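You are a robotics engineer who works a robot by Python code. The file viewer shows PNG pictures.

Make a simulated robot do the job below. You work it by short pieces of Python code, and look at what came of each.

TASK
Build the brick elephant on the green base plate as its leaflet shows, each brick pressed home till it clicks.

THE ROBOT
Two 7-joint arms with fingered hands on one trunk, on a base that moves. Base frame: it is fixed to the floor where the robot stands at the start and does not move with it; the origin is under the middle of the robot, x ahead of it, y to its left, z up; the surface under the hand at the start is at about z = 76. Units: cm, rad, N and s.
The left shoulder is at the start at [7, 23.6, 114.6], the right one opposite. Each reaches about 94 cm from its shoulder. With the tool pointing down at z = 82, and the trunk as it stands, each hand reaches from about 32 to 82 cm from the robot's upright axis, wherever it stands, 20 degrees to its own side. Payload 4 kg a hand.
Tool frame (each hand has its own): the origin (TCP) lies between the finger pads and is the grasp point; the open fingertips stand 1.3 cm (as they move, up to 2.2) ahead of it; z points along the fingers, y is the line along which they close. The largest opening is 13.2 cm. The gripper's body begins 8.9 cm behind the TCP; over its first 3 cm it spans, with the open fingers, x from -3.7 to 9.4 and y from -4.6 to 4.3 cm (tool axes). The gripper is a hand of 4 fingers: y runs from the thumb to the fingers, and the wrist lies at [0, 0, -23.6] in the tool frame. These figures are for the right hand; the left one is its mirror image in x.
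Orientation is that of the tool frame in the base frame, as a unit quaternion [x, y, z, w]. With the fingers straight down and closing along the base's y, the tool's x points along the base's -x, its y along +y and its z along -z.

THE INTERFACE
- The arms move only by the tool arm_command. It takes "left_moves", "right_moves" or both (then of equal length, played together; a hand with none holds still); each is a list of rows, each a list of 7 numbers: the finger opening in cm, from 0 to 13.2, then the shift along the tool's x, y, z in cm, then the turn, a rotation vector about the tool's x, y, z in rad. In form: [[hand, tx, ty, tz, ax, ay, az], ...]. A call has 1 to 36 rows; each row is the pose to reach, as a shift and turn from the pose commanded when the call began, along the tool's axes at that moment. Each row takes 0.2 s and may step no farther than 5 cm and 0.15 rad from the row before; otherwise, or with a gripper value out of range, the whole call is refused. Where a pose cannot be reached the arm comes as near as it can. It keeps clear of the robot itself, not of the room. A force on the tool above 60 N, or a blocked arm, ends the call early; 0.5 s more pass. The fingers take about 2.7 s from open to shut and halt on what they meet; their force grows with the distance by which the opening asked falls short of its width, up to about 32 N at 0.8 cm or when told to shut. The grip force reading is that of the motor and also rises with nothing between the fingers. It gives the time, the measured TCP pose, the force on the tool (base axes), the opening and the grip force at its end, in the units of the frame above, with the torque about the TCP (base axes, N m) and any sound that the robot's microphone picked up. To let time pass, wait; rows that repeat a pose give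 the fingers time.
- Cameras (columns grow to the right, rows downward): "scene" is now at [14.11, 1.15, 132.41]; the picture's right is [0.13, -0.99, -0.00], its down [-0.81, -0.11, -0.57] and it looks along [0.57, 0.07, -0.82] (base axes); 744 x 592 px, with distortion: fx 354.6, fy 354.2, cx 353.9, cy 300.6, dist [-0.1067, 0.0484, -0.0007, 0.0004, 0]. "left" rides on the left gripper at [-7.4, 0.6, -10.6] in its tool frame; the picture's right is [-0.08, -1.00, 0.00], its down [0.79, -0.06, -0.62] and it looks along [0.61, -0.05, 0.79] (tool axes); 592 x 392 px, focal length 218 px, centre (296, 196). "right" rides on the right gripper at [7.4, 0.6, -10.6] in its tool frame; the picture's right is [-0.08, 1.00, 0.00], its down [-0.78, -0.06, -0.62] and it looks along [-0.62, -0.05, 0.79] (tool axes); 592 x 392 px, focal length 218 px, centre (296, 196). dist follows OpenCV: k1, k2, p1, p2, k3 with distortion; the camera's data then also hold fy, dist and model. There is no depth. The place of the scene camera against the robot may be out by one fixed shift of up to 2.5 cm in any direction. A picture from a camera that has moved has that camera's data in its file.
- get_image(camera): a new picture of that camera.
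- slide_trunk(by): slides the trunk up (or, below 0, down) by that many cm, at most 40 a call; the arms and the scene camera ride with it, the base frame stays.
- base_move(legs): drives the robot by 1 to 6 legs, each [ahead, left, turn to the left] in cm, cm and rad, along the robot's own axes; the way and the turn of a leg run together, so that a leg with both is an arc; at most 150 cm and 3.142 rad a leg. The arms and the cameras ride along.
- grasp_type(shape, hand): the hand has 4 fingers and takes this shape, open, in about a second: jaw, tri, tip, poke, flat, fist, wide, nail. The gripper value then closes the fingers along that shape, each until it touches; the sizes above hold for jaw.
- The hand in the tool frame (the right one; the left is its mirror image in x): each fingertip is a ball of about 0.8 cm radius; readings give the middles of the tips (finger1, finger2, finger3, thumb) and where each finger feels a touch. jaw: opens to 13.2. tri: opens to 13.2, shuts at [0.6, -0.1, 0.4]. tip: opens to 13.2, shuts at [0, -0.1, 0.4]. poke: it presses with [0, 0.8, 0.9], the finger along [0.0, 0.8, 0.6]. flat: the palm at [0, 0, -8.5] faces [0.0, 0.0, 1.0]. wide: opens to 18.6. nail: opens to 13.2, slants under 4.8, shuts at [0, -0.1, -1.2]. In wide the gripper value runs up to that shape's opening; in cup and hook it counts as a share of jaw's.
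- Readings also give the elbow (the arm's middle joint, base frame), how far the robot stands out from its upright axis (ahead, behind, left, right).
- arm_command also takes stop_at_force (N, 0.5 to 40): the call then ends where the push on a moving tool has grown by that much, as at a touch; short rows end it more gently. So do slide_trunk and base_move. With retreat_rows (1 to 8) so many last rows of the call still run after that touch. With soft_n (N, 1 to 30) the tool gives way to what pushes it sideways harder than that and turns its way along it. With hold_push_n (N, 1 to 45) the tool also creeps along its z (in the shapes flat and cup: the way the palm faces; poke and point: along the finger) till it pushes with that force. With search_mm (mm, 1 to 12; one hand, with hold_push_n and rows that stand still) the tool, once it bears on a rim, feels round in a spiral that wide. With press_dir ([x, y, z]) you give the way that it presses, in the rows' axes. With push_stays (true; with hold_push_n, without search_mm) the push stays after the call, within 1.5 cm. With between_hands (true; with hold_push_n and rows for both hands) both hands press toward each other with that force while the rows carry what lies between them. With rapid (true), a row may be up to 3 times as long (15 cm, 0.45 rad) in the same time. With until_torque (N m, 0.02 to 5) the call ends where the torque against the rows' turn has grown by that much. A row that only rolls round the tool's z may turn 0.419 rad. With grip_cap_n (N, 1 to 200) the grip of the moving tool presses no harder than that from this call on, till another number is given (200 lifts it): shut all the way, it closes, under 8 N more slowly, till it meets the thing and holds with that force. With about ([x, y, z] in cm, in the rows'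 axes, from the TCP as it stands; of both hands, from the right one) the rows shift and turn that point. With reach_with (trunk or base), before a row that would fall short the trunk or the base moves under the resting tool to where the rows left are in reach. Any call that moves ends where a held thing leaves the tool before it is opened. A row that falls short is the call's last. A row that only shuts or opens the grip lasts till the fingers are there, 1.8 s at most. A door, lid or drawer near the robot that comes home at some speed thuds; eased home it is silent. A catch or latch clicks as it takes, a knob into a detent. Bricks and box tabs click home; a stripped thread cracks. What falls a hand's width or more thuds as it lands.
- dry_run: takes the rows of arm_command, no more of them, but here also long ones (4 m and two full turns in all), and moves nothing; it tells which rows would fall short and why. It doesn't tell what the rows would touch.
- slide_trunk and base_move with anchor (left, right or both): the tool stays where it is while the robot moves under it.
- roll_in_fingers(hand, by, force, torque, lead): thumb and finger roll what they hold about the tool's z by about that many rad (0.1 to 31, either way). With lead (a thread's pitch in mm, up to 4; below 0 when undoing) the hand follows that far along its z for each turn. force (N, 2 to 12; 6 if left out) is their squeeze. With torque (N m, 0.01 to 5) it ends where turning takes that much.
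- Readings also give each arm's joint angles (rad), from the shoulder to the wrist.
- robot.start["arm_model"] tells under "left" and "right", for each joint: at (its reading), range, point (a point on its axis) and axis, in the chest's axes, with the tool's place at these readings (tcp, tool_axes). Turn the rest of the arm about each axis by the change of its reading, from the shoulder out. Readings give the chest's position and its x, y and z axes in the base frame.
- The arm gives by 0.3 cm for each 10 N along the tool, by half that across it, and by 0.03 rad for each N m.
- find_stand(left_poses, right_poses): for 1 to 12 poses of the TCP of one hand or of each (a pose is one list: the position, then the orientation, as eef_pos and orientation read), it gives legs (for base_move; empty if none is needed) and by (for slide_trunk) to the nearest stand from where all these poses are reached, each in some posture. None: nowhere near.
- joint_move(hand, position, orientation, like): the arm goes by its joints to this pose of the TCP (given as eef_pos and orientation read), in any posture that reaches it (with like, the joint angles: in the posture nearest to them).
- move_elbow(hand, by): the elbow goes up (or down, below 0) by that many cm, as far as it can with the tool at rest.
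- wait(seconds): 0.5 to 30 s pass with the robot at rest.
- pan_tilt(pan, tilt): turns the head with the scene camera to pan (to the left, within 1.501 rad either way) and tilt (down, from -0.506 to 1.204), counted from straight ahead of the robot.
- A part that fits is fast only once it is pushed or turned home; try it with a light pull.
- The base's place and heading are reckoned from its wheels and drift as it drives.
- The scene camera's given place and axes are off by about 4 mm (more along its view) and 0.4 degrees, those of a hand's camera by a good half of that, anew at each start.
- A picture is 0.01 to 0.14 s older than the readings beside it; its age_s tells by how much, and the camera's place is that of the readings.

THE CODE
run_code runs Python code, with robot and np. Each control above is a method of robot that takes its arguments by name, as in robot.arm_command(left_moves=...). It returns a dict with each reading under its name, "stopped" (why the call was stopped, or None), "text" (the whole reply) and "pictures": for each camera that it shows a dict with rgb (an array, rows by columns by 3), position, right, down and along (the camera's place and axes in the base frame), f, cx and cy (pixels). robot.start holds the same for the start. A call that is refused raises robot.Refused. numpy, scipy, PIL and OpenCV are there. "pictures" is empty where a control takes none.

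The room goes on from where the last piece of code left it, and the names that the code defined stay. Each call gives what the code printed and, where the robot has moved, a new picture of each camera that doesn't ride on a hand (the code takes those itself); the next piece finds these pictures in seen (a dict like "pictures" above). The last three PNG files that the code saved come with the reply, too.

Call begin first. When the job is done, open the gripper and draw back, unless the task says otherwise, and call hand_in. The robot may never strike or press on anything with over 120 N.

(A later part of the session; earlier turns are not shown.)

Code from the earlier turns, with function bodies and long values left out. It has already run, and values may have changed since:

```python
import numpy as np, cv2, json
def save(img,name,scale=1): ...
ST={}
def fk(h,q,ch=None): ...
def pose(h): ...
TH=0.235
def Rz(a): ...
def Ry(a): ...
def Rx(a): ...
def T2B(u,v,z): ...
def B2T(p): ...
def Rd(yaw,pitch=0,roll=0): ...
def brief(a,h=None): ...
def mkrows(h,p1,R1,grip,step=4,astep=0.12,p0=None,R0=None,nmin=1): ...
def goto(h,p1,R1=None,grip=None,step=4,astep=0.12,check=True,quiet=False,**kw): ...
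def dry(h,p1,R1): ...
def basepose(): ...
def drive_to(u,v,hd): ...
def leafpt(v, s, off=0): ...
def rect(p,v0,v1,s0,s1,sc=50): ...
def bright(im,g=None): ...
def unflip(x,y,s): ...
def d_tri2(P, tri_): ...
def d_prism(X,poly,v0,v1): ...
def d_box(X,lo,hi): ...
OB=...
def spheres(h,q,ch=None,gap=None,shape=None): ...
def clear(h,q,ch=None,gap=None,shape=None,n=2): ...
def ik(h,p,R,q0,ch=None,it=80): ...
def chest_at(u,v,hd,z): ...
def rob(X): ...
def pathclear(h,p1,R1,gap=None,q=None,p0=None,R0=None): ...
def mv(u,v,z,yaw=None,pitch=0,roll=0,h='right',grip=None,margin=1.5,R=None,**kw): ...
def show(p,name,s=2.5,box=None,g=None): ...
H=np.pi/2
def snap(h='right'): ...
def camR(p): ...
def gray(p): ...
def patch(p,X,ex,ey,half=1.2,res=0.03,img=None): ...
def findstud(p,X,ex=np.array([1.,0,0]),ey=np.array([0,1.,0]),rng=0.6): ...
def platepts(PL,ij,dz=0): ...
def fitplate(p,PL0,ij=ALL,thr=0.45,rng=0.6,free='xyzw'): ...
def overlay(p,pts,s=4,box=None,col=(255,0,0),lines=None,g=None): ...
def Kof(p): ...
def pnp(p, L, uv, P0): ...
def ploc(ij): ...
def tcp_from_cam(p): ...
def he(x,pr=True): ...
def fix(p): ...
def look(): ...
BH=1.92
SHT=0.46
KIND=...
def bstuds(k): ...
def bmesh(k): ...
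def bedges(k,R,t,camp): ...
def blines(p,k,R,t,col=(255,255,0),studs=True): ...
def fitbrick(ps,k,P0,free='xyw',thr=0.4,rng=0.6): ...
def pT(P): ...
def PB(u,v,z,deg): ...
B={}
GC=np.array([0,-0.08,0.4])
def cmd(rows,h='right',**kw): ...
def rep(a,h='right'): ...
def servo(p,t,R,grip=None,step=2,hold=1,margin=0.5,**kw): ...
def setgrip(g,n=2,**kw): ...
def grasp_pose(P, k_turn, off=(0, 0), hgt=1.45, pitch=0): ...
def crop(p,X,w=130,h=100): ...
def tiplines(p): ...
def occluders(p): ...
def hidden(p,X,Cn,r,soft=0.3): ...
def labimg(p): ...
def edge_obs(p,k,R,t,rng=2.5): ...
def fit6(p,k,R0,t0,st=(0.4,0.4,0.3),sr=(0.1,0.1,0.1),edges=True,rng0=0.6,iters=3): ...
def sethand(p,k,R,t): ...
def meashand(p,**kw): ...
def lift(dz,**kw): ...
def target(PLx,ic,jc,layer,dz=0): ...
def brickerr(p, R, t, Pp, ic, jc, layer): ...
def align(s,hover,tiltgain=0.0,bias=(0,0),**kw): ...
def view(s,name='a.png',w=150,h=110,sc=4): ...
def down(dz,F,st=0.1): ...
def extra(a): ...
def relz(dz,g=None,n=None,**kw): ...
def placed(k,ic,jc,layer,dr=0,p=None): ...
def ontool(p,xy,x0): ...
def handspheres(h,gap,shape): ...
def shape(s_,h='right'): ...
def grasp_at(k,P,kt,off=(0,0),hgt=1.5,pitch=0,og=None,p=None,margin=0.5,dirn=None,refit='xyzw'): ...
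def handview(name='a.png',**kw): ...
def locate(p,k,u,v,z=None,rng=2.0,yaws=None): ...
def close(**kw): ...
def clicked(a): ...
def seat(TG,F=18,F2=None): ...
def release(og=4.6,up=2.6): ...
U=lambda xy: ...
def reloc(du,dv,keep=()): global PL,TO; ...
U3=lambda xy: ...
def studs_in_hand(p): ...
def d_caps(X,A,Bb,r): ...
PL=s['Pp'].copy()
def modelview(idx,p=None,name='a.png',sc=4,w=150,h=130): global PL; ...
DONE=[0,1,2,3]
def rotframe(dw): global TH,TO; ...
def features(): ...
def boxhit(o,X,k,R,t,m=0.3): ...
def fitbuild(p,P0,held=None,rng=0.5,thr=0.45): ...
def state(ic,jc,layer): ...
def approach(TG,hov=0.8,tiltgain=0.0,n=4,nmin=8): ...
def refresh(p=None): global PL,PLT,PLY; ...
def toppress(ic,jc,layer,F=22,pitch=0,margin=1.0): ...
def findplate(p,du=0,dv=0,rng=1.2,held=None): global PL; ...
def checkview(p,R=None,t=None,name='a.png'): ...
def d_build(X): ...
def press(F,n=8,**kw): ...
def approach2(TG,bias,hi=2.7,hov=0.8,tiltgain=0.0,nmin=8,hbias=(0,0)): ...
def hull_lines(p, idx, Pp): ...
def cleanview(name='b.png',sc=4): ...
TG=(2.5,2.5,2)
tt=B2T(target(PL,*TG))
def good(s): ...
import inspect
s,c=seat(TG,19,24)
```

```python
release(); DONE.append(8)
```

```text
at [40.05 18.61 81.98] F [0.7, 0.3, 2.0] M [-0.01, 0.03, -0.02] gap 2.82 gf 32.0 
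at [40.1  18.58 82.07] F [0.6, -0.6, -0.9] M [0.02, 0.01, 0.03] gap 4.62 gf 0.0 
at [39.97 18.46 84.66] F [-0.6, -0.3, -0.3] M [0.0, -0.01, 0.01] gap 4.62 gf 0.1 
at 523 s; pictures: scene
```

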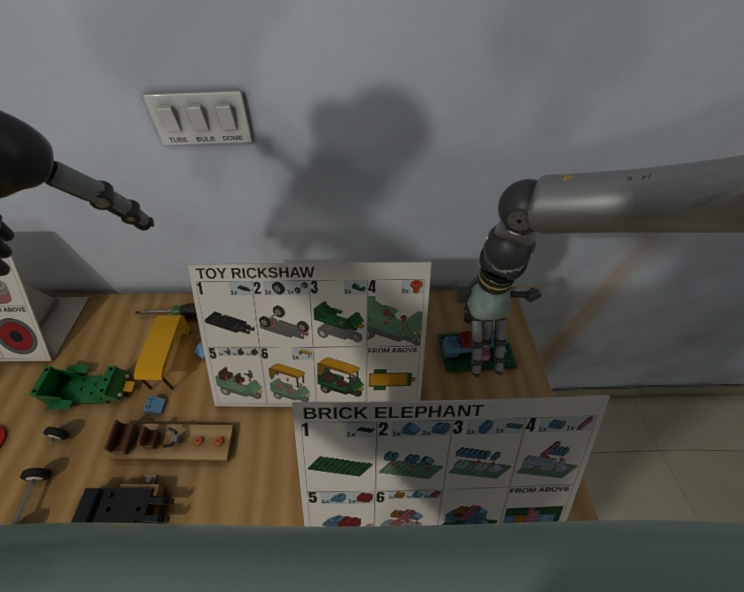

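```python
mv(40,15,88,H)
im=cleanview()
print(OB.keys())
for k,v in OB.items(): print(k, type(v), getattr(v,'shape',None))
print({k:pT(v) for k,v in B.items()})
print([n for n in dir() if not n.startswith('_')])
```

```text
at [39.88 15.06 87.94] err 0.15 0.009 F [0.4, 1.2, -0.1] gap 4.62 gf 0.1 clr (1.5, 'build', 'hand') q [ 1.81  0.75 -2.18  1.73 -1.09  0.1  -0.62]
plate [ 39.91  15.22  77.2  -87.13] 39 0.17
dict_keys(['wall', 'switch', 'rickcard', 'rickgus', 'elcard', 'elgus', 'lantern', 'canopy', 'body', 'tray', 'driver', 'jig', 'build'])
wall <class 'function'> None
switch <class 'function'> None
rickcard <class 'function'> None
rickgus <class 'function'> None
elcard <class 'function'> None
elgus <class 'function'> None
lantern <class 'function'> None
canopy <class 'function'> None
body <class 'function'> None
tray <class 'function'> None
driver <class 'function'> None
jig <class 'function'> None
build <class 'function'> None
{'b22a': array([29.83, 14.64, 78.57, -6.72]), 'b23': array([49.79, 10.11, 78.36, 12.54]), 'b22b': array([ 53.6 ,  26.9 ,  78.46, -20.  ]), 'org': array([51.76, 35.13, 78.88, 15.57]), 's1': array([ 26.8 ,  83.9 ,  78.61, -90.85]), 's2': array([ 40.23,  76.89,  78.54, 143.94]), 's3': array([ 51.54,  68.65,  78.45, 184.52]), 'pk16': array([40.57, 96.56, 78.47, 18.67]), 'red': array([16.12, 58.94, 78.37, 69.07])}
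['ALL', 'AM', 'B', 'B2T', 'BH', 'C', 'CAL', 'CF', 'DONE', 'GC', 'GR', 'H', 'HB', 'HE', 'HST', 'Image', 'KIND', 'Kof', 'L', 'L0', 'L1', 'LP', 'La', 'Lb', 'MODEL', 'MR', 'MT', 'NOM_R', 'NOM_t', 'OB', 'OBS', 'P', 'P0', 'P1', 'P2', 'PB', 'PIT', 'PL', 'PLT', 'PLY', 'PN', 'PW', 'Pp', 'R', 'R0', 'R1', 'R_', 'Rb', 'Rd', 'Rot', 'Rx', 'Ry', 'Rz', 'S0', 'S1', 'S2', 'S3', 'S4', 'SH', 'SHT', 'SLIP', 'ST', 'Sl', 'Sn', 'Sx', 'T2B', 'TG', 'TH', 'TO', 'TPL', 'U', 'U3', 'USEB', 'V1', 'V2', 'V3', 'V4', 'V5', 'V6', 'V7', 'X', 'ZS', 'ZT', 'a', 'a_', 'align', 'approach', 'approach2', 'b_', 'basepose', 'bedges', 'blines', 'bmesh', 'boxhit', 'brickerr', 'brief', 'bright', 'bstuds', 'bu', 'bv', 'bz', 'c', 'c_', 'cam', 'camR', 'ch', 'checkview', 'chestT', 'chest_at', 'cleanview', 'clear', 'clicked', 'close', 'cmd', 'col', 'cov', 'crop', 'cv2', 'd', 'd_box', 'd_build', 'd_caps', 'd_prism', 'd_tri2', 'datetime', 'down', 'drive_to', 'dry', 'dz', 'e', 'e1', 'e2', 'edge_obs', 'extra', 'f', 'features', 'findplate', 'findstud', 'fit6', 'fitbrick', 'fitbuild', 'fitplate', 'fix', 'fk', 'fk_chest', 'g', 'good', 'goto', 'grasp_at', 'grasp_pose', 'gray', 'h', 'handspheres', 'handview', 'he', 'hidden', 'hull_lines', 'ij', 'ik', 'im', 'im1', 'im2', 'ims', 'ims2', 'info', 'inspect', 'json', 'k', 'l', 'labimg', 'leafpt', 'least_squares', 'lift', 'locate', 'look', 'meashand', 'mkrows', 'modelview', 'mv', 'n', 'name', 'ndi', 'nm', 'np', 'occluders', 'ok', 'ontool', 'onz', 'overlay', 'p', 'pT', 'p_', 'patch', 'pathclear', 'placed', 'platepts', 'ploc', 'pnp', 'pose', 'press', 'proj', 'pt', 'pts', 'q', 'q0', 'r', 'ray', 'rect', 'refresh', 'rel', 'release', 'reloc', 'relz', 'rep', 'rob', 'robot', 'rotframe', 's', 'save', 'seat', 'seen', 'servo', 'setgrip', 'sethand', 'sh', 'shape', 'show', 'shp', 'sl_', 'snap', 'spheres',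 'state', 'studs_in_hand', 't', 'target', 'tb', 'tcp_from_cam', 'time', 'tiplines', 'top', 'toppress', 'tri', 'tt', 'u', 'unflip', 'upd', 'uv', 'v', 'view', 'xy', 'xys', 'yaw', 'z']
at 524 s; pictures: scene, b.png
```

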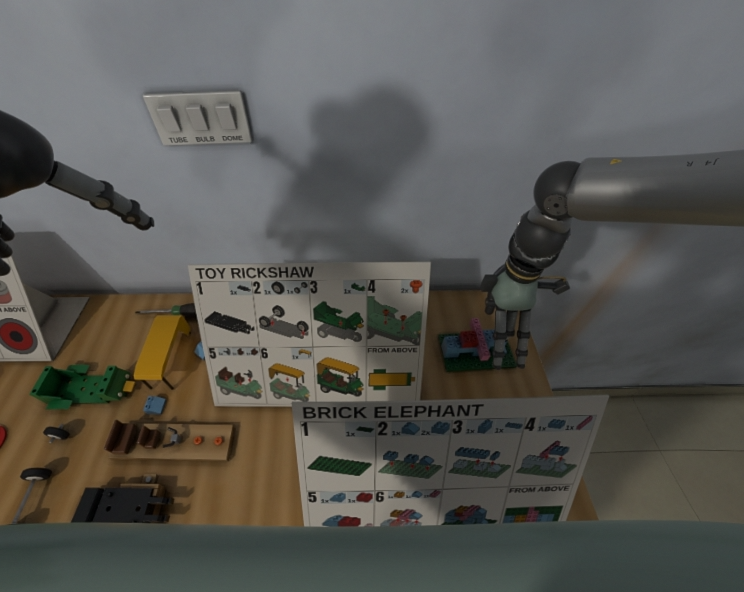

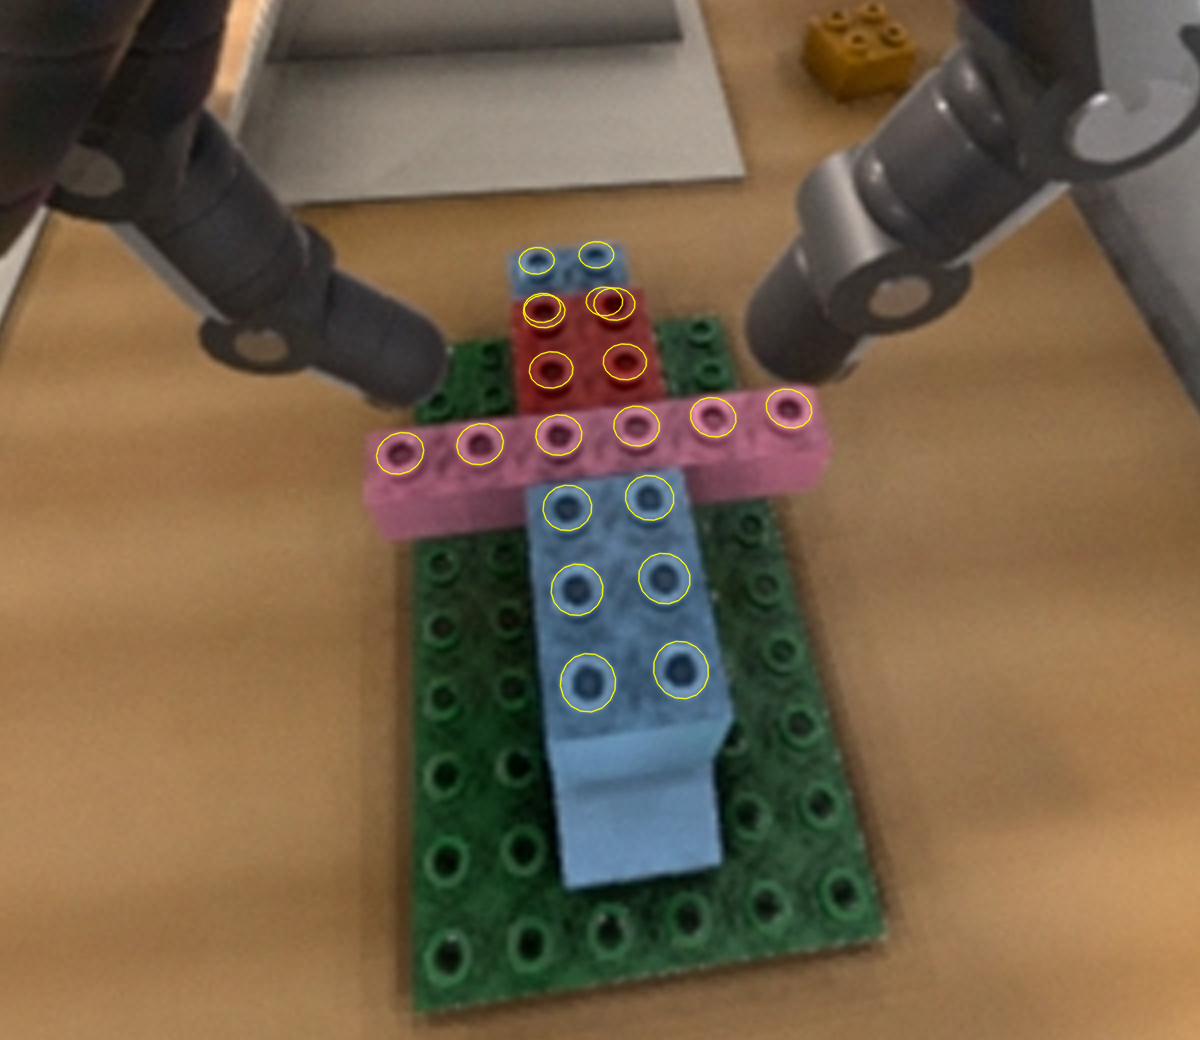

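```python
mv(38,14,114,H); mv(28,22,117,H)
drive_to(-15,88,0)
```

```text
at [ 38.12  14.1  114.03] err 0.16 0.006 F [0.1, 0.3, -0.6] gap 4.62 gf 0.0 clr (5.1, 'build', 'hand') q [ 2.44  0.72 -2.27  1.82 -1.37  0.59 -0.64]
at [ 27.99  22.1  116.87] err 0.16 0.007 F [0.1, 0.0, 0.0] gap 4.62 gf 0.0 clr (13.5, 'elcard', 'hand') q [ 2.58  0.72 -2.11  2.19 -1.32  0.7  -0.22]
base T [-15.13  87.72   0.  ] 0.015807133327168377 None
at 531 s; pictures: scene
```

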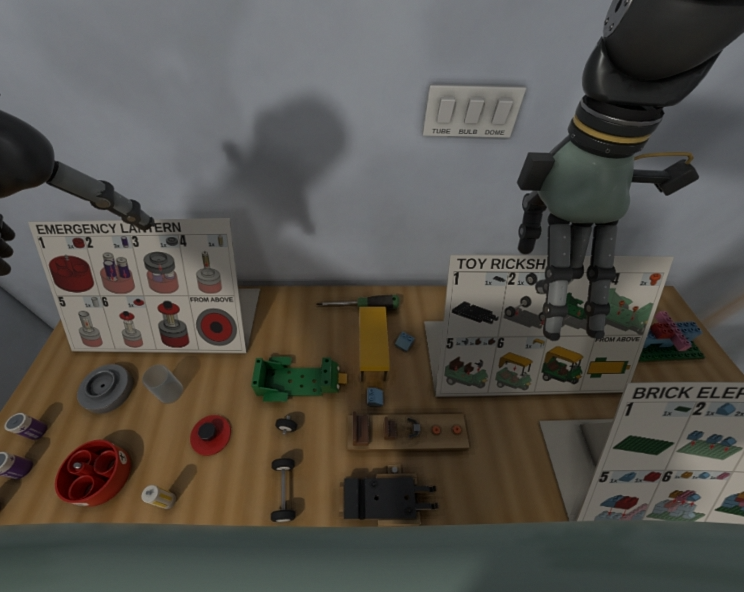

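```python
mv(36,82,112,H)
mv(37,83,97,H)
p=look(); show(p,'a.png')
P2=locate(p,'sl',40.2,76.9,rng=1.6,yaws=np.arange(130,160,3))
```

```text
at [ 36.18  81.8  112.  ] err 0.27 0.008 F [-0.3, 0.1, 0.1] gap 4.62 gf 0.0 clr (11.9, 'rickcard', 'hand') q [ 2.3   0.27 -2.07  1.74 -1.18  0.63 -0.15]
at [37.17 83.09 97.06] err 0.20 0.007 F [1.0, 0.8, 0.3] gap 4.62 gf 0.1 clr (6.1, 'rickcard', 'hand') q [ 2.03  0.21 -2.18  1.71 -1.01  0.38 -0.08]
located sl [ 39.84  77.47  78.63 144.39] score 0.61 studs 2 rms 0.09, edge pts 88 med 0.19
at 535 s; pictures: scene, a.png
```

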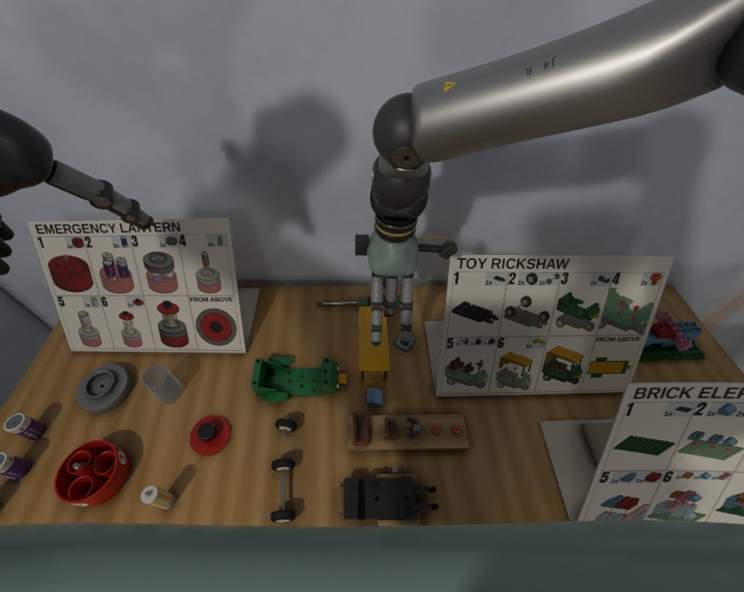

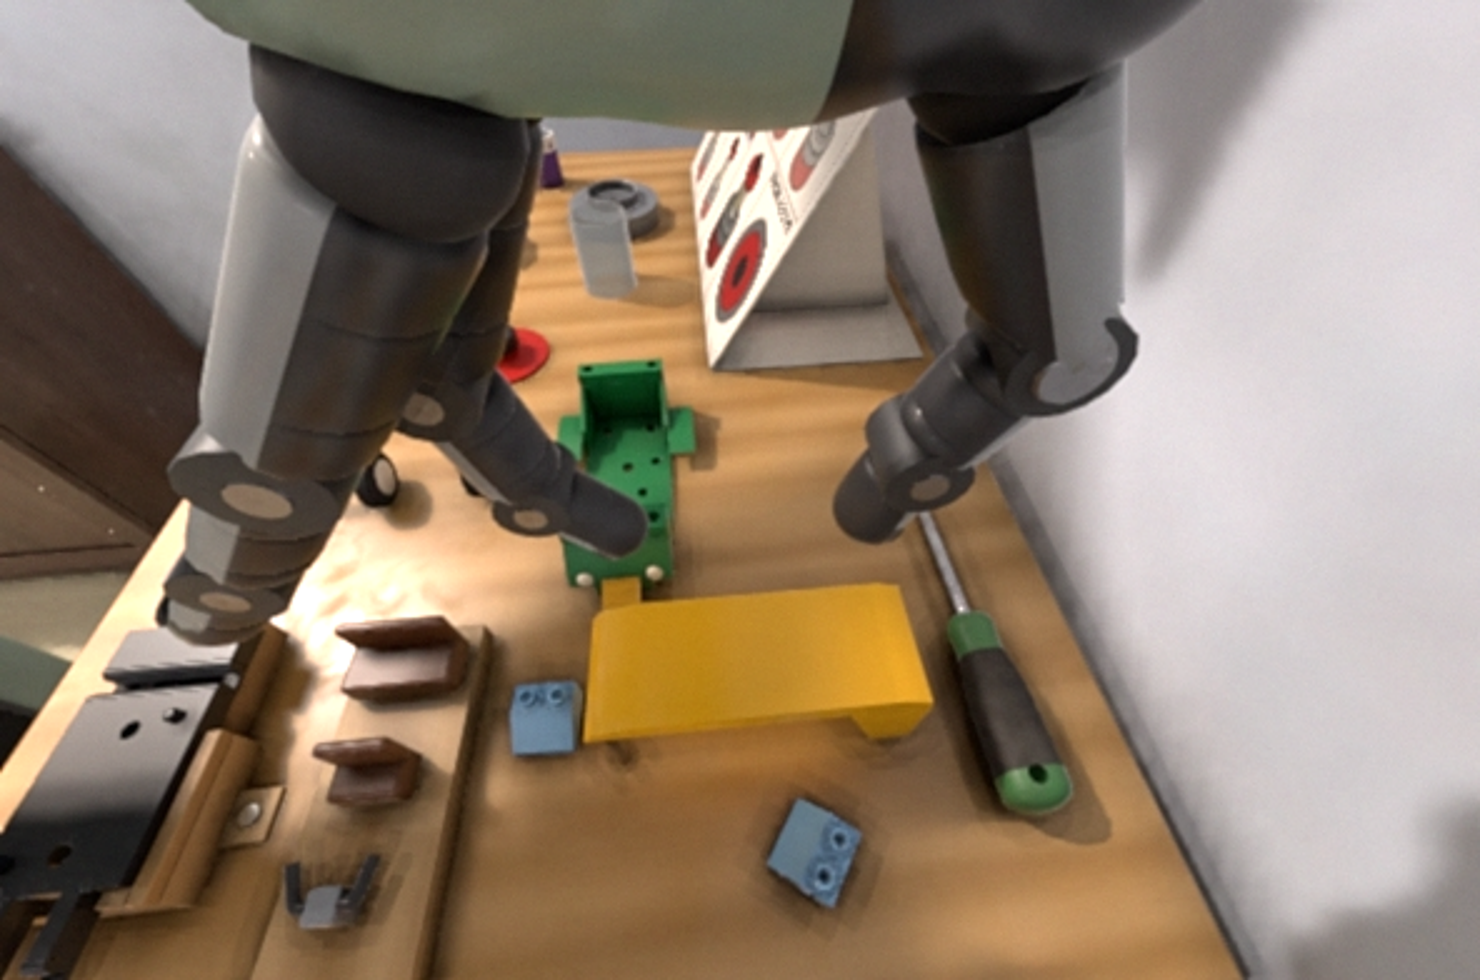

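```python
P1=locate(p,'sl',26.5,84.4,rng=1.6,yaws=np.arange(255,285,3))
d=(pT(P2)[:2]-[40.23,76.89]+pT(P1)[:2]-[26.8,84.0])/2; print(d)
reloc(*d); B['s1']=P1.copy(); B['s2']=P2.copy()
print(pT(P1),pT(P2))
def posecl(t,R,gap,n=3,shape_=None):
    q,e1,e2=ik('right',t,R,ST['right_joint angles'],it=60)
    return clear('right',q,gap=gap,n=n,shape=shape_),round(e1,2),round(e2,3)
c2=P2[:3]+Rz(P2[3])@[-0.25,0,-SHT-BH+1.4]
for psi in (90,105,115,125,135,144):
    for pit in (0,0.15,-0.15):
        R=Rd(TH+np.radians(psi),pit); print(psi,pit,posecl(c2-R@GC,R,4.8))
```

```text
located sl [ 26.49  84.53  78.46 269.12] score 0.56 studs 2 rms 0.09, edge pts 90 med 0.22
[-0.35  0.55]
[ 26.84  83.97  78.46 269.12] [ 40.19  76.92  78.63 144.39]
90 0 ([(1.0, 'canopy', 'hand'), (1.7, 'rickcard', 'wrist'), (3.7, 'rickgus', 'hand')], 0.0, 0.0)
90 0.15 ([(-1.9, 'rickcard', 'wrist'), (1.5, 'canopy', 'hand'), (2.1, 'rickgus', 'hand')], 0.0, 0.0)
90 -0.15 ([(0.3, 'canopy', 'hand'), (1.8, 'rickcard', 'hand'), (4.1, 'driver', 'hand')], 0.0, 0.0)
105 0 ([(0.7, 'rickcard', 'hand'), (1.9, 'canopy', 'hand'), (3.8, 'rickgus', 'hand')], 0.0, 0.0)
105 0.15 ([(-1.8, 'rickcard', 'wrist'), (2.2, 'rickgus', 'hand'), (2.5, 'canopy', 'hand')], 0.0, 0.0)
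105 -0.15 ([(0.6, 'rickcard', 'hand'), (1.2, 'canopy', 'hand'), (4.3, 'driver', 'hand')], 0.0, 0.0)
115 0 ([(1.0, 'canopy', 'hand'), (1.4, 'rickcard', 'hand'), (4.3, 'rickgus', 'hand')], 0.01, 0.0)
115 0.15 ([(-1.6, 'rickcard', 'wrist'), (1.7, 'canopy', 'hand'), (3.0, 'rickgus', 'hand')], 0.0, 0.0)
115 -0.15 ([(0.3, 'canopy', 'hand'), (1.1, 'rickcard', 'hand'), (4.6, 'driver', 'hand')], 0.0, 0.0)
125 0 ([(0.2, 'canopy', 'hand'), (1.0, 'rickcard', 'hand'), (4.7, 'rickgus', 'hand')], 0.0, 0.0)
125 0.15 ([(-1.2, 'rickcard', 'wrist'), (0.8, 'canopy', 'hand'), (4.2, 'rickgus', 'hand')], 0.0, 0.0)
125 -0.15 ([(-0.4, 'canopy', 'hand'), (1.2, 'rickcard', 'hand'), (4.9, 'rickgus', 'hand')], 0.0, 0.0)
135 0 ([(-0.5, 'canopy', 'hand'), (0.9, 'rickcard', 'hand'), (3.6, 'rickgus', 'hand')], 0.0, 0.0)
135 0.15 ([(-0.7, 'rickcard', 'wrist'), (0.0, 'canopy', 'hand'), (3.5, 'rickgus', 'hand')], 0.0, 0.0)
135 -0.15 ([(-1.1, 'canopy', 'hand'), (0.9, 'rickcard', 'hand'), (3.8, 'rickgus', 'hand')], 0.0, 0.0)
144 0 ([(-1.1, 'canopy', 'hand'), (1.5, 'rickcard', 'hand'), (2.9, 'rickgus', 'hand')], 0.0, 0.0)
144 0.15 ([(-0.6, 'canopy', 'hand'), (-0.2, 'rickcard', 'wrist'), (2.7, 'rickgus', 'hand')], 0.0, 0.0)
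144 -0.15 ([(-1.5, 'canopy', 'hand'), (1.4, 'rickcard', 'hand'), (3.0, 'rickgus', 'hand')], 0.0, 0.0)
at 535 s; pictures: none, as the robot has not moved
```

```python
print(KIND)
def route(wps,gap,verbose=True):
    p0,R0=pose('right'); q=ST['right_joint angles']; out=[]
    for w in wps:
        u,v,z,psi=w[:4]; pit=w[4] if len(w)>4 else 0
        p1=T2B(u,v,z); R1=Rd(TH+np.radians(psi),pit)
        c,we,q=pathclear('right',p1,R1,gap=gap,q=q,p0=p0,R0=R0); p0,R0=p1,R1; out.append(c)
        if verbose: print(w,c,we,np.round(q,2))
    return out
ex=Rz(P2[3])@[1,0,0]; ey=Rz(P2[3])@[0,1,0]
cc=P2[:3]+ex*(-0.08); print(B2T(cc))
route([(46,82,97,90),(46,78,95,90,-0.05),(45,77,86,90,-0.05),(42.5,76.6,80.4,92),(42.5,76.6,80.4,119),(40.25,76.87,80.0,119),(40.25,76.87,77.55,119),(41.5,76.6,77.55,105),(42,76.6,77.55,86)],4.6);
```

```text
{'22': (2, 2, False), '23': (3, 2, False), '26': (6, 2, False), '12': (1, 2, False), '16': (1, 6, False), '24': (2, 4, False), 'sl': (2, 2, True)}
[40.26 76.87 78.63]
(46, 82, 97, 90) (3.7, 'rickcard', 'hand', 0.6) 0.0 [ 1.97  0.08 -2.28  1.32 -1.    0.54 -0.3 ]
(46, 78, 95, 90, -0.05) (2.4, 'rickcard', 'hand', 1.0) 0.0 [ 1.96  0.12 -2.33  1.36 -1.    0.5  -0.33]
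(45, 77, 86, 90, -0.05) (0.6, 'rickcard', 'hand', 0.33) 0.0 [ 1.8   0.12 -2.37  1.33 -0.9   0.37 -0.32]
(42.5, 76.6, 80.4, 92) (1.6, 'canopy', 'hand', 0.75) 0.0 [ 1.71  0.17 -2.39  1.39 -0.8   0.27 -0.33]
(42.5, 76.6, 80.4, 119) (1.3, 'rickcard', 'hand', 0.4) 0.0 [ 1.75  0.13 -2.49  1.41 -0.7   0.31 -0.73]
(40.25, 76.87, 80.0, 119) (0.8, 'rickcard', 'hand', 1.0) 0.0 [ 1.76  0.14 -2.48  1.49 -0.7   0.25 -0.69]
(40.25, 76.87, 77.55, 119) (0.6, 'canopy', 'hand', 0.5) 0.0 [ 1.71  0.13 -2.5   1.44 -0.68  0.24 -0.7 ]
(41.5, 76.6, 77.55, 105) (1.1, 'canopy', 'hand', 0.33) 0.0 [ 1.67  0.15 -2.45  1.38 -0.73  0.25 -0.52]
(42, 76.6, 77.55, 86) (0.7, 'canopy', 'hand', 1.0) 0.0 [ 1.64  0.17 -2.38  1.35 -0.8   0.22 -0.25]
at 535 s; pictures: none, as the robot has not moved
```

```python
W=[(47.5,83,97,90),(47.5,79,95,90,-0.05),(47,78,86,90,-0.05),(45,77,84.5,90,-0.03),(42.7,76.6,80.8,92),(42.7,76.6,80.8,119)]
cs=route(W,4.6)
def run_route(W,margin=0.5,**kw):
    for w in W:
        mv(w[0],w[1],w[2],np.radians(w[3]),w[4] if len(w)>4 else 0,margin=margin,**kw)
if min(c[0] for c in cs)>1.0:
    run_route(W[:3]); run_route(W[3:],step=1.5,astep=0.08,stop_at_force=3)
    p=look(); P2=locate(p,'sl',40.2,76.9,rng=1.0,yaws=np.arange(135,155,3))
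    save(overlay(p,[],2.5,None,lines=blines(p,'sl',Rz(P2[3]),P2[:3])+[(np.array([T2B(30.3,81.2,82.4),T2B(46.1,81.2,83.3),T2B(46.1,81.2,76.1)]),(255,0,0))]),'a.png')
```

```text
(47.5, 83, 97, 90) (4.0, 'rickcard', 'hand', 0.5) 0.0 [ 1.95  0.03 -2.3   1.22 -1.    0.59 -0.33]
(47.5, 79, 95, 90, -0.05) (3.5, 'rickcard', 'hand', 1.0) 0.0 [ 1.94  0.07 -2.35  1.26 -1.    0.55 -0.36]
(47, 78, 86, 90, -0.05) (2.3, 'rickcard', 'hand', 0.33) 0.0 [ 1.77  0.06 -2.39  1.21 -0.9   0.44 -0.35]
(45, 77, 84.5, 90, -0.03) (2.6, 'canopy', 'hand', 1.0) 0.0 [ 1.77  0.13 -2.38  1.32 -0.87  0.36 -0.32]
(42.7, 76.6, 80.8, 92) (1.7, 'canopy', 'hand', 0.5) 0.0 [ 1.72  0.17 -2.39  1.39 -0.81  0.27 -0.33]
(42.7, 76.6, 80.8, 119) (1.3, 'rickcard', 'hand', 0.4) 0.0 [ 1.76  0.13 -2.49  1.4  -0.7   0.32 -0.73]
at [47.29 82.95 97.04] err 0.22 0.005 F [-0.7, 0.1, 1.1] gap 4.62 gf 0.0 clr (4.0, 'rickcard', 'hand') q [ 1.94  0.05 -2.25  1.24 -1.05  0.55 -0.35]
at [47.48 79.   94.93] err 0.07 0.005 F [0.7, 0.1, 0.6] gap 4.62 gf 0.1 clr (3.5, 'rickcard', 'hand') q [ 1.9   0.1  -2.25  1.26 -1.09  0.48 -0.41]
at [47.03 77.82 86.04] err 0.19 0.006 F [0.1, -0.3, 0.9] gap 4.62 gf 0.0 clr (2.2, 'rickcard', 'hand') q [ 1.72  0.11 -2.25  1.19 -1.04  0.35 -0.44]
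at [45.06 77.13 84.57] err 0.16 0.009 F [0.3, -0.7, -0.8] gap 4.62 gf 0.0 clr (2.6, 'canopy', 'hand') q [ 1.71  0.19 -2.23  1.31 -1.01  0.26 -0.4 ]
at [42.63 76.36 80.73] err 0.26 0.011 F [0.5, -0.4, -0.8] gap 4.62 gf 0.1 clr (1.6, 'canopy', 'hand') q [ 1.65  0.23 -2.24  1.36 -0.95  0.2  -0.42]
at [42.7  76.64 80.85] err 0.07 0.013 F [0.3, 0.6, 0.0] gap 4.62 gf 0.0 clr (1.2, 'rickcard', 'hand') q [ 1.63  0.25 -2.21  1.37 -0.96  0.18 -0.92]
located sl [ 40.32  76.84  78.49 144.17] score 0.65 studs 2 rms 0.19, edge pts 92 med 0.14
at 543 s; pictures: scene, a.png
```

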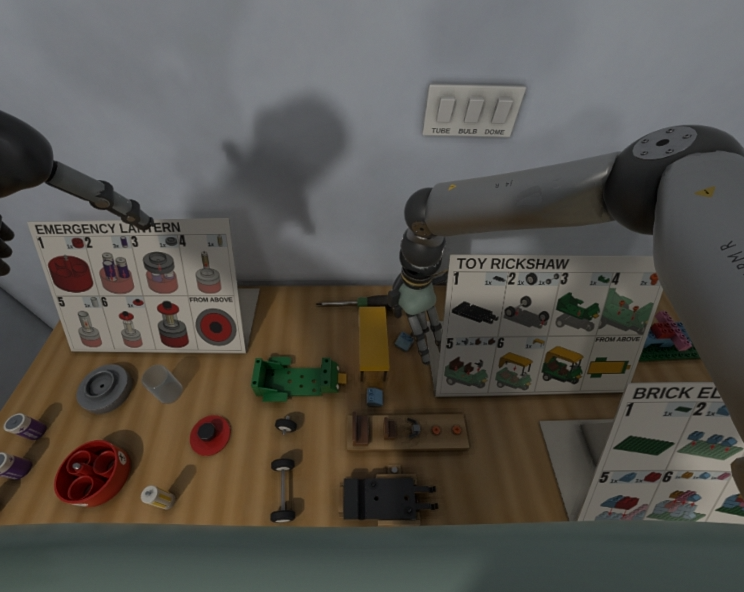

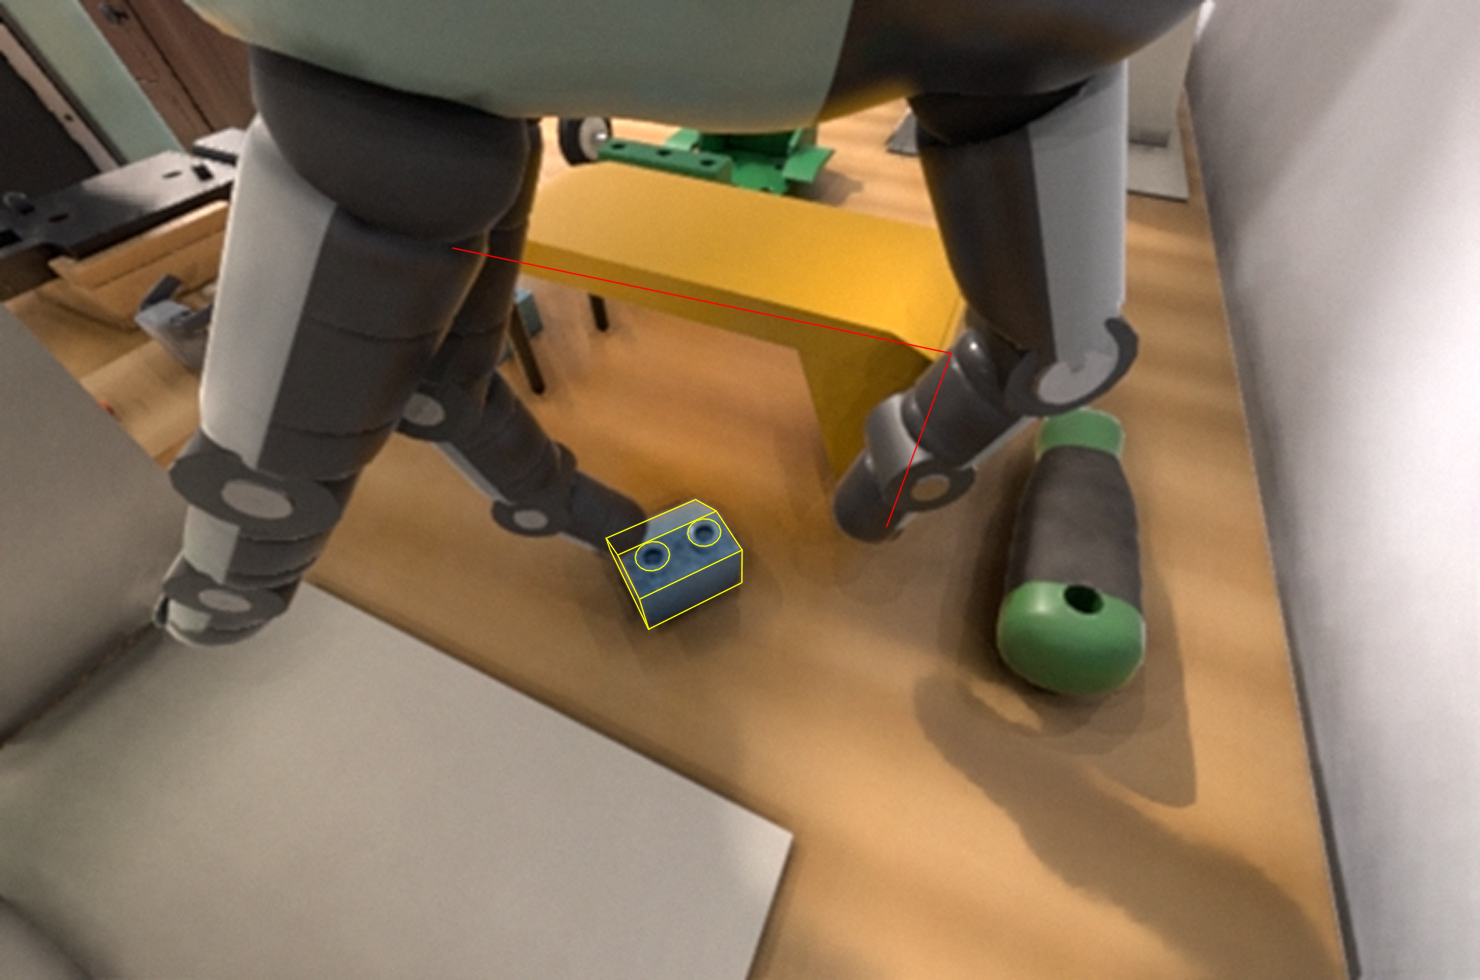

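```python
R=Rd(TH+np.radians(119)); 
c=P2[:3]+Rz(P2[3])@[-0.08,0,-SHT-BH+1.15]; t=c-R@GC; print(B2T(t))
a=servo(p,t+[0,0,2.4],R,step=1,stop_at_force=2.5,margin=0.3)
if not a['stopped']:
    p=look(); P2=locate(p,'sl',40.3,76.85,rng=0.6,yaws=np.arange(138,150,3))
    c=P2[:3]+Rz(P2[3])@[-0.08,0,-SHT-BH+1.15]; t=c-R@GC
    a=servo(p,t,R,step=0.5,stop_at_force=2,margin=0.3)
p=look(); P2=locate(p,'sl',40.3,76.85,rng=0.6,yaws=np.arange(138,150,3))
for tt in p['tips']: print(np.round(Rz(P2[3]).T@(p['tp']+p['tR']@tt-P2[:3])+[0,0,SHT+BH],2))
save(overlay(p,[],2.5,None,lines=blines(p,'sl',Rz(P2[3]),P2[:3])+tiplines(p)),'a.png')
```

```text
[40.31 76.75 77.66]
at [40.27 76.79 80.09] F [-0.7, 0.0, -1.1] M [0.04, -0.01, 0.01] gap 4.62 gf 0.0 
located sl [ 40.2   76.84  78.44 144.35] score 0.73 studs 2 rms 0.15, edge pts 112 med 0.09
at [40.51 76.81 77.59] F [-0.5, -0.8, 0.8] M [0.02, 0.02, -0.01] gap 4.62 gf 0.0 
located sl [ 40.39  76.84  78.41 144.42] score 0.64 studs 2 rms 0.16, edge pts 112 med 0.07
[ 2.11 10.06  2.67]
[1.2  2.73 1.08]
[6.34 8.2  2.79]
[-1.53 -2.95  1.16]
at 546 s; pictures: scene, a.png
```

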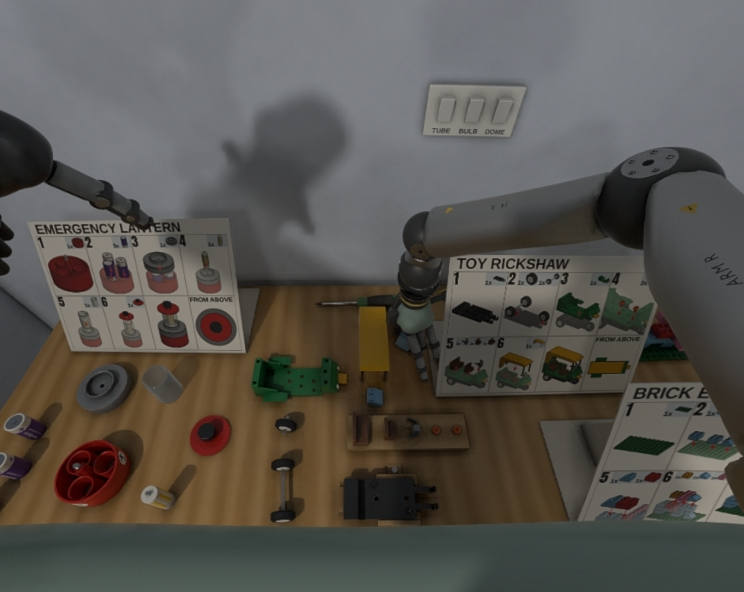

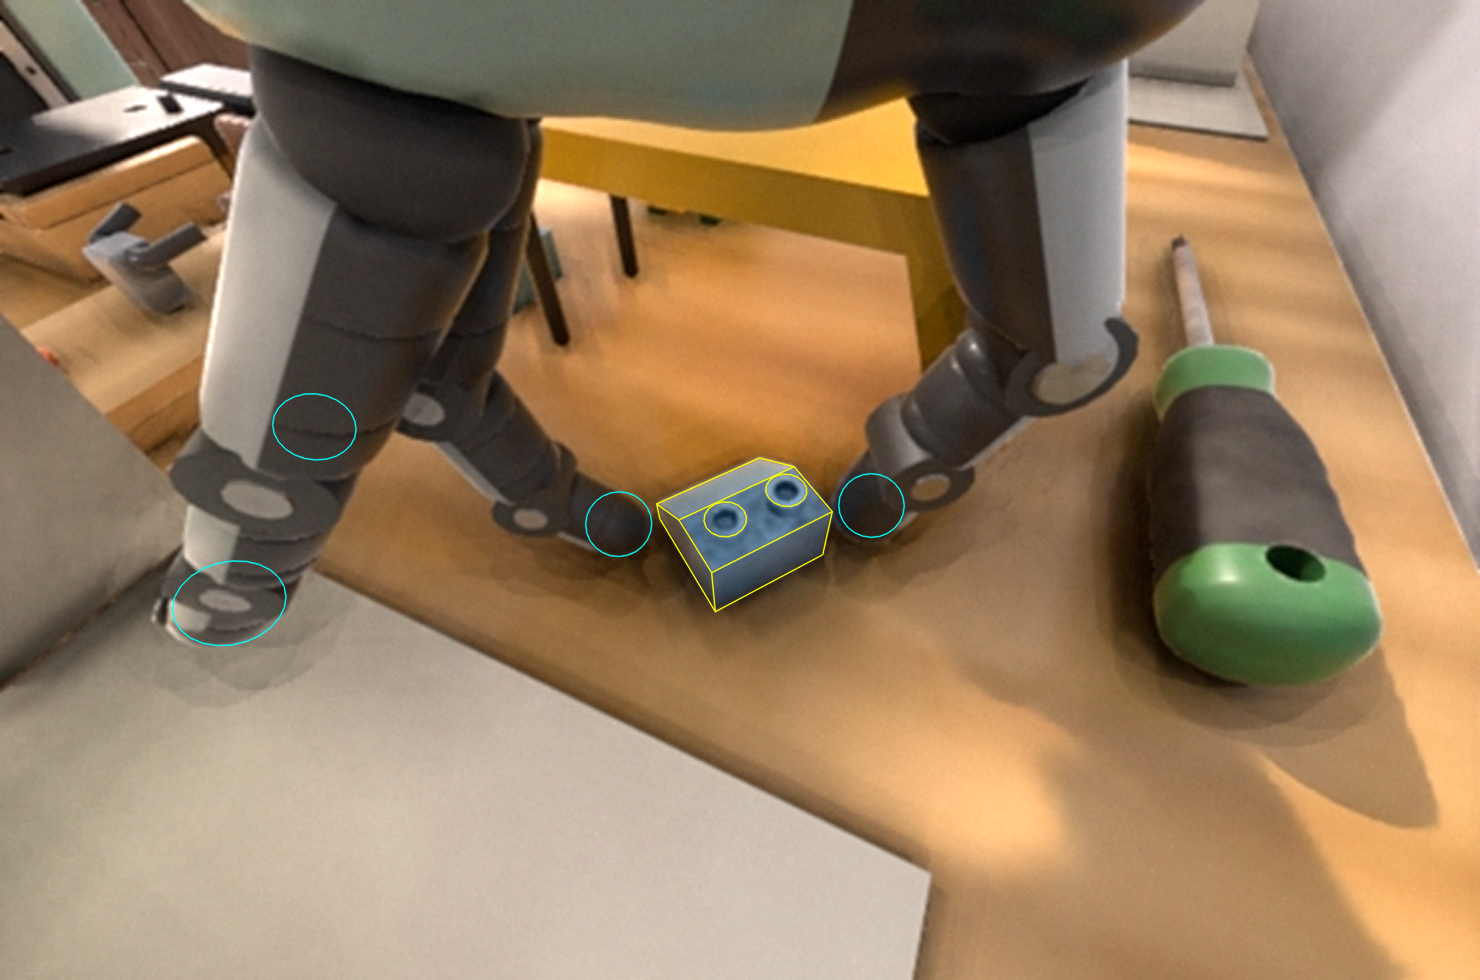

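```python
a=setgrip(3.0,2,grip_cap_n=3); print(a.get('right_touch'))
p=look(); P2=locate(p,'sl',40.3,76.85,rng=0.8,yaws=np.arange(110,150,3))
for tt in p['tips']: print(np.round(Rz(P2[3]).T@(p['tp']+p['tR']@tt-P2[:3])+[0,0,SHT+BH],2))
save(overlay(p,[],5,crop(p,P2[:3],120,85),lines=blines(p,'sl',Rz(P2[3]),P2[:3])+tiplines(p)),'a.png')
```

```text
at [40.5  76.82 77.61] F [-0.7, 0.7, -0.2] M [0.01, -0.02, 0.03] gap 3.11 gf 3.0 
[None, [-0.12, 1.57, 0.5], None, [0.12, -1.53, 0.28]]
located sl [ 40.42  76.71  78.54 128.94] score 0.62 studs 2 rms 0.40, edge pts 106 med 0.13
[-0.59  9.79  2.05]
[0.38 2.27 0.89]
[3.89 8.61 1.87]
[-0.47 -2.49  1.09]
at 548 s; pictures: scene, a.png
```

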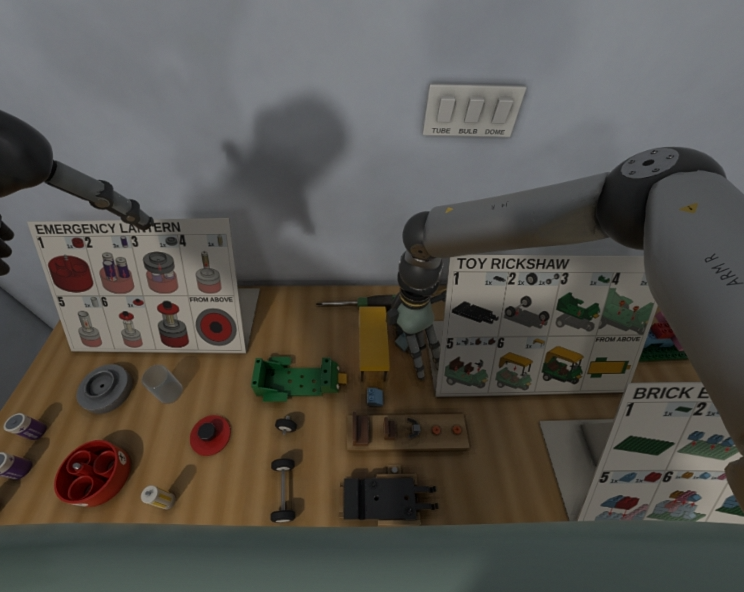

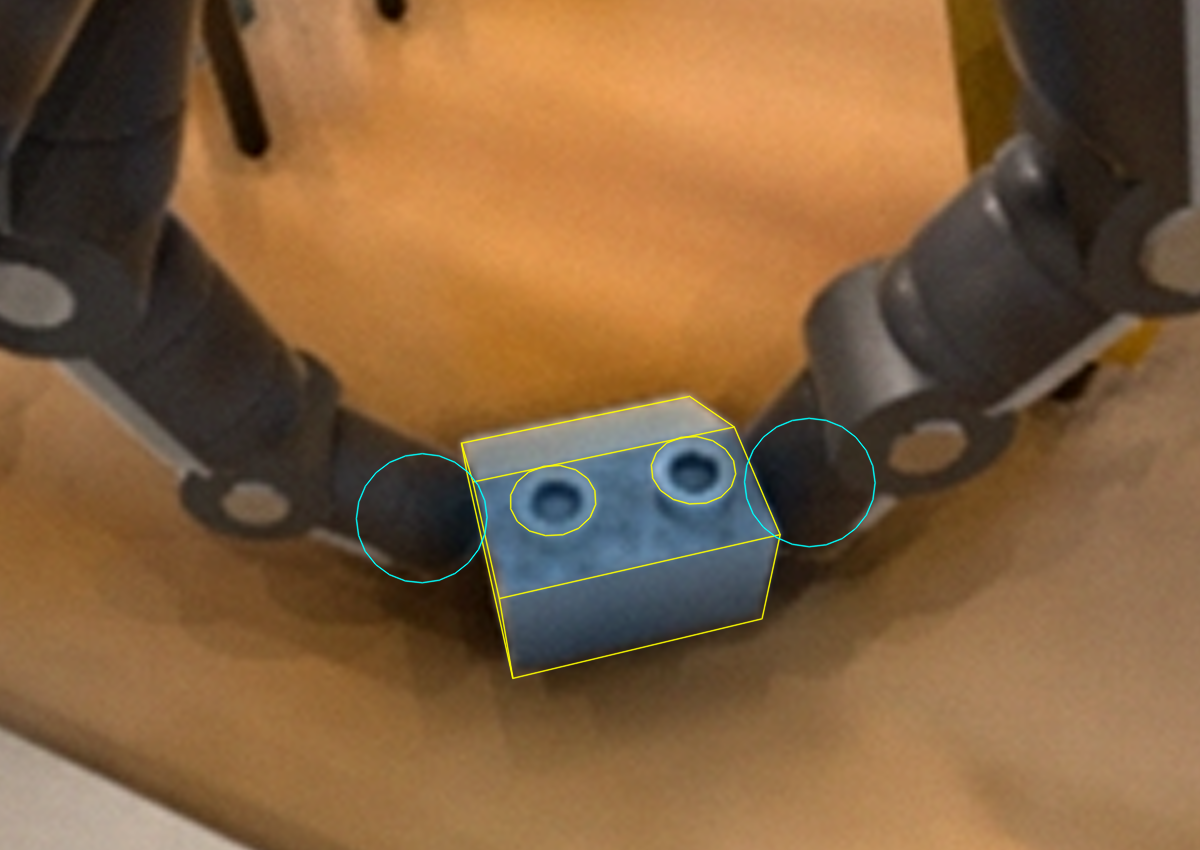

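```python
z0=B2T(pose('right')[0])[2]
W=[(41.5,76.6,z0+0.25,105),(42.2,76.6,z0+0.25,87)]
route(W,3.1)
run_route(W,step=0.6,astep=0.06,stop_at_force=3)
a=down(0.25,1.5)
p=look(); P2=locate(p,'sl',42.2,76.6,rng=0.8,yaws=np.arange(80,120,3))
a=setgrip(4.4,2)
p=look(); P2=locate(p,'sl',42.2,76.6,rng=0.8,yaws=np.arange(80,120,3))
save(overlay(p,[],2.5,None,lines=blines(p,'sl',Rz(P2[3]),P2[:3])),'a.png')
```

```text
(41.5, 76.6, np.float64(77.86), 105) (1.2, 'canopy', 'hand', 0.33) 0.0 [ 1.55  0.25 -2.17  1.34 -0.97  0.11 -0.7 ]
(42.2, 76.6, np.float64(77.86), 87) (0.8, 'canopy', 'hand', 1.0) 0.0 [ 1.51  0.26 -2.1   1.29 -1.03  0.09 -0.44]
at [41.32 76.53 77.88] err 0.19 0.006 F [0.2, -0.5, 0.7] gap 3.11 gf 2.8 clr (1.2, 'canopy', 'hand') q [ 1.55  0.26 -2.16  1.36 -0.98  0.1  -0.69]
at [42.18 76.58 77.8 ] err 0.07 0.004 F [0.8, 0.7, 0.0] gap 3.11 gf 2.9 clr (0.8, 'canopy', 'hand') q [ 1.51  0.27 -2.09  1.3  -1.04  0.08 -0.44]
at [42.34 76.65 77.78] F [0.1, 0.2, -0.6] M [-0.01, 0.0, -0.02] gap 3.11 gf 3.2 
located sl [42.29 76.5  78.57 96.98] score 0.60 studs 2 rms 0.32, edge pts 106 med 0.12
at [42.34 76.63 77.79] F [-0.8, -0.8, -0.6] M [-0.04, -0.01, 0.0] gap 4.31 gf 0.1 
located sl [42.26 76.53 78.46 96.81] score 0.61 studs 2 rms 0.23, edge pts 116 med 0.13
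at 553 s; pictures: scene, a.png
```

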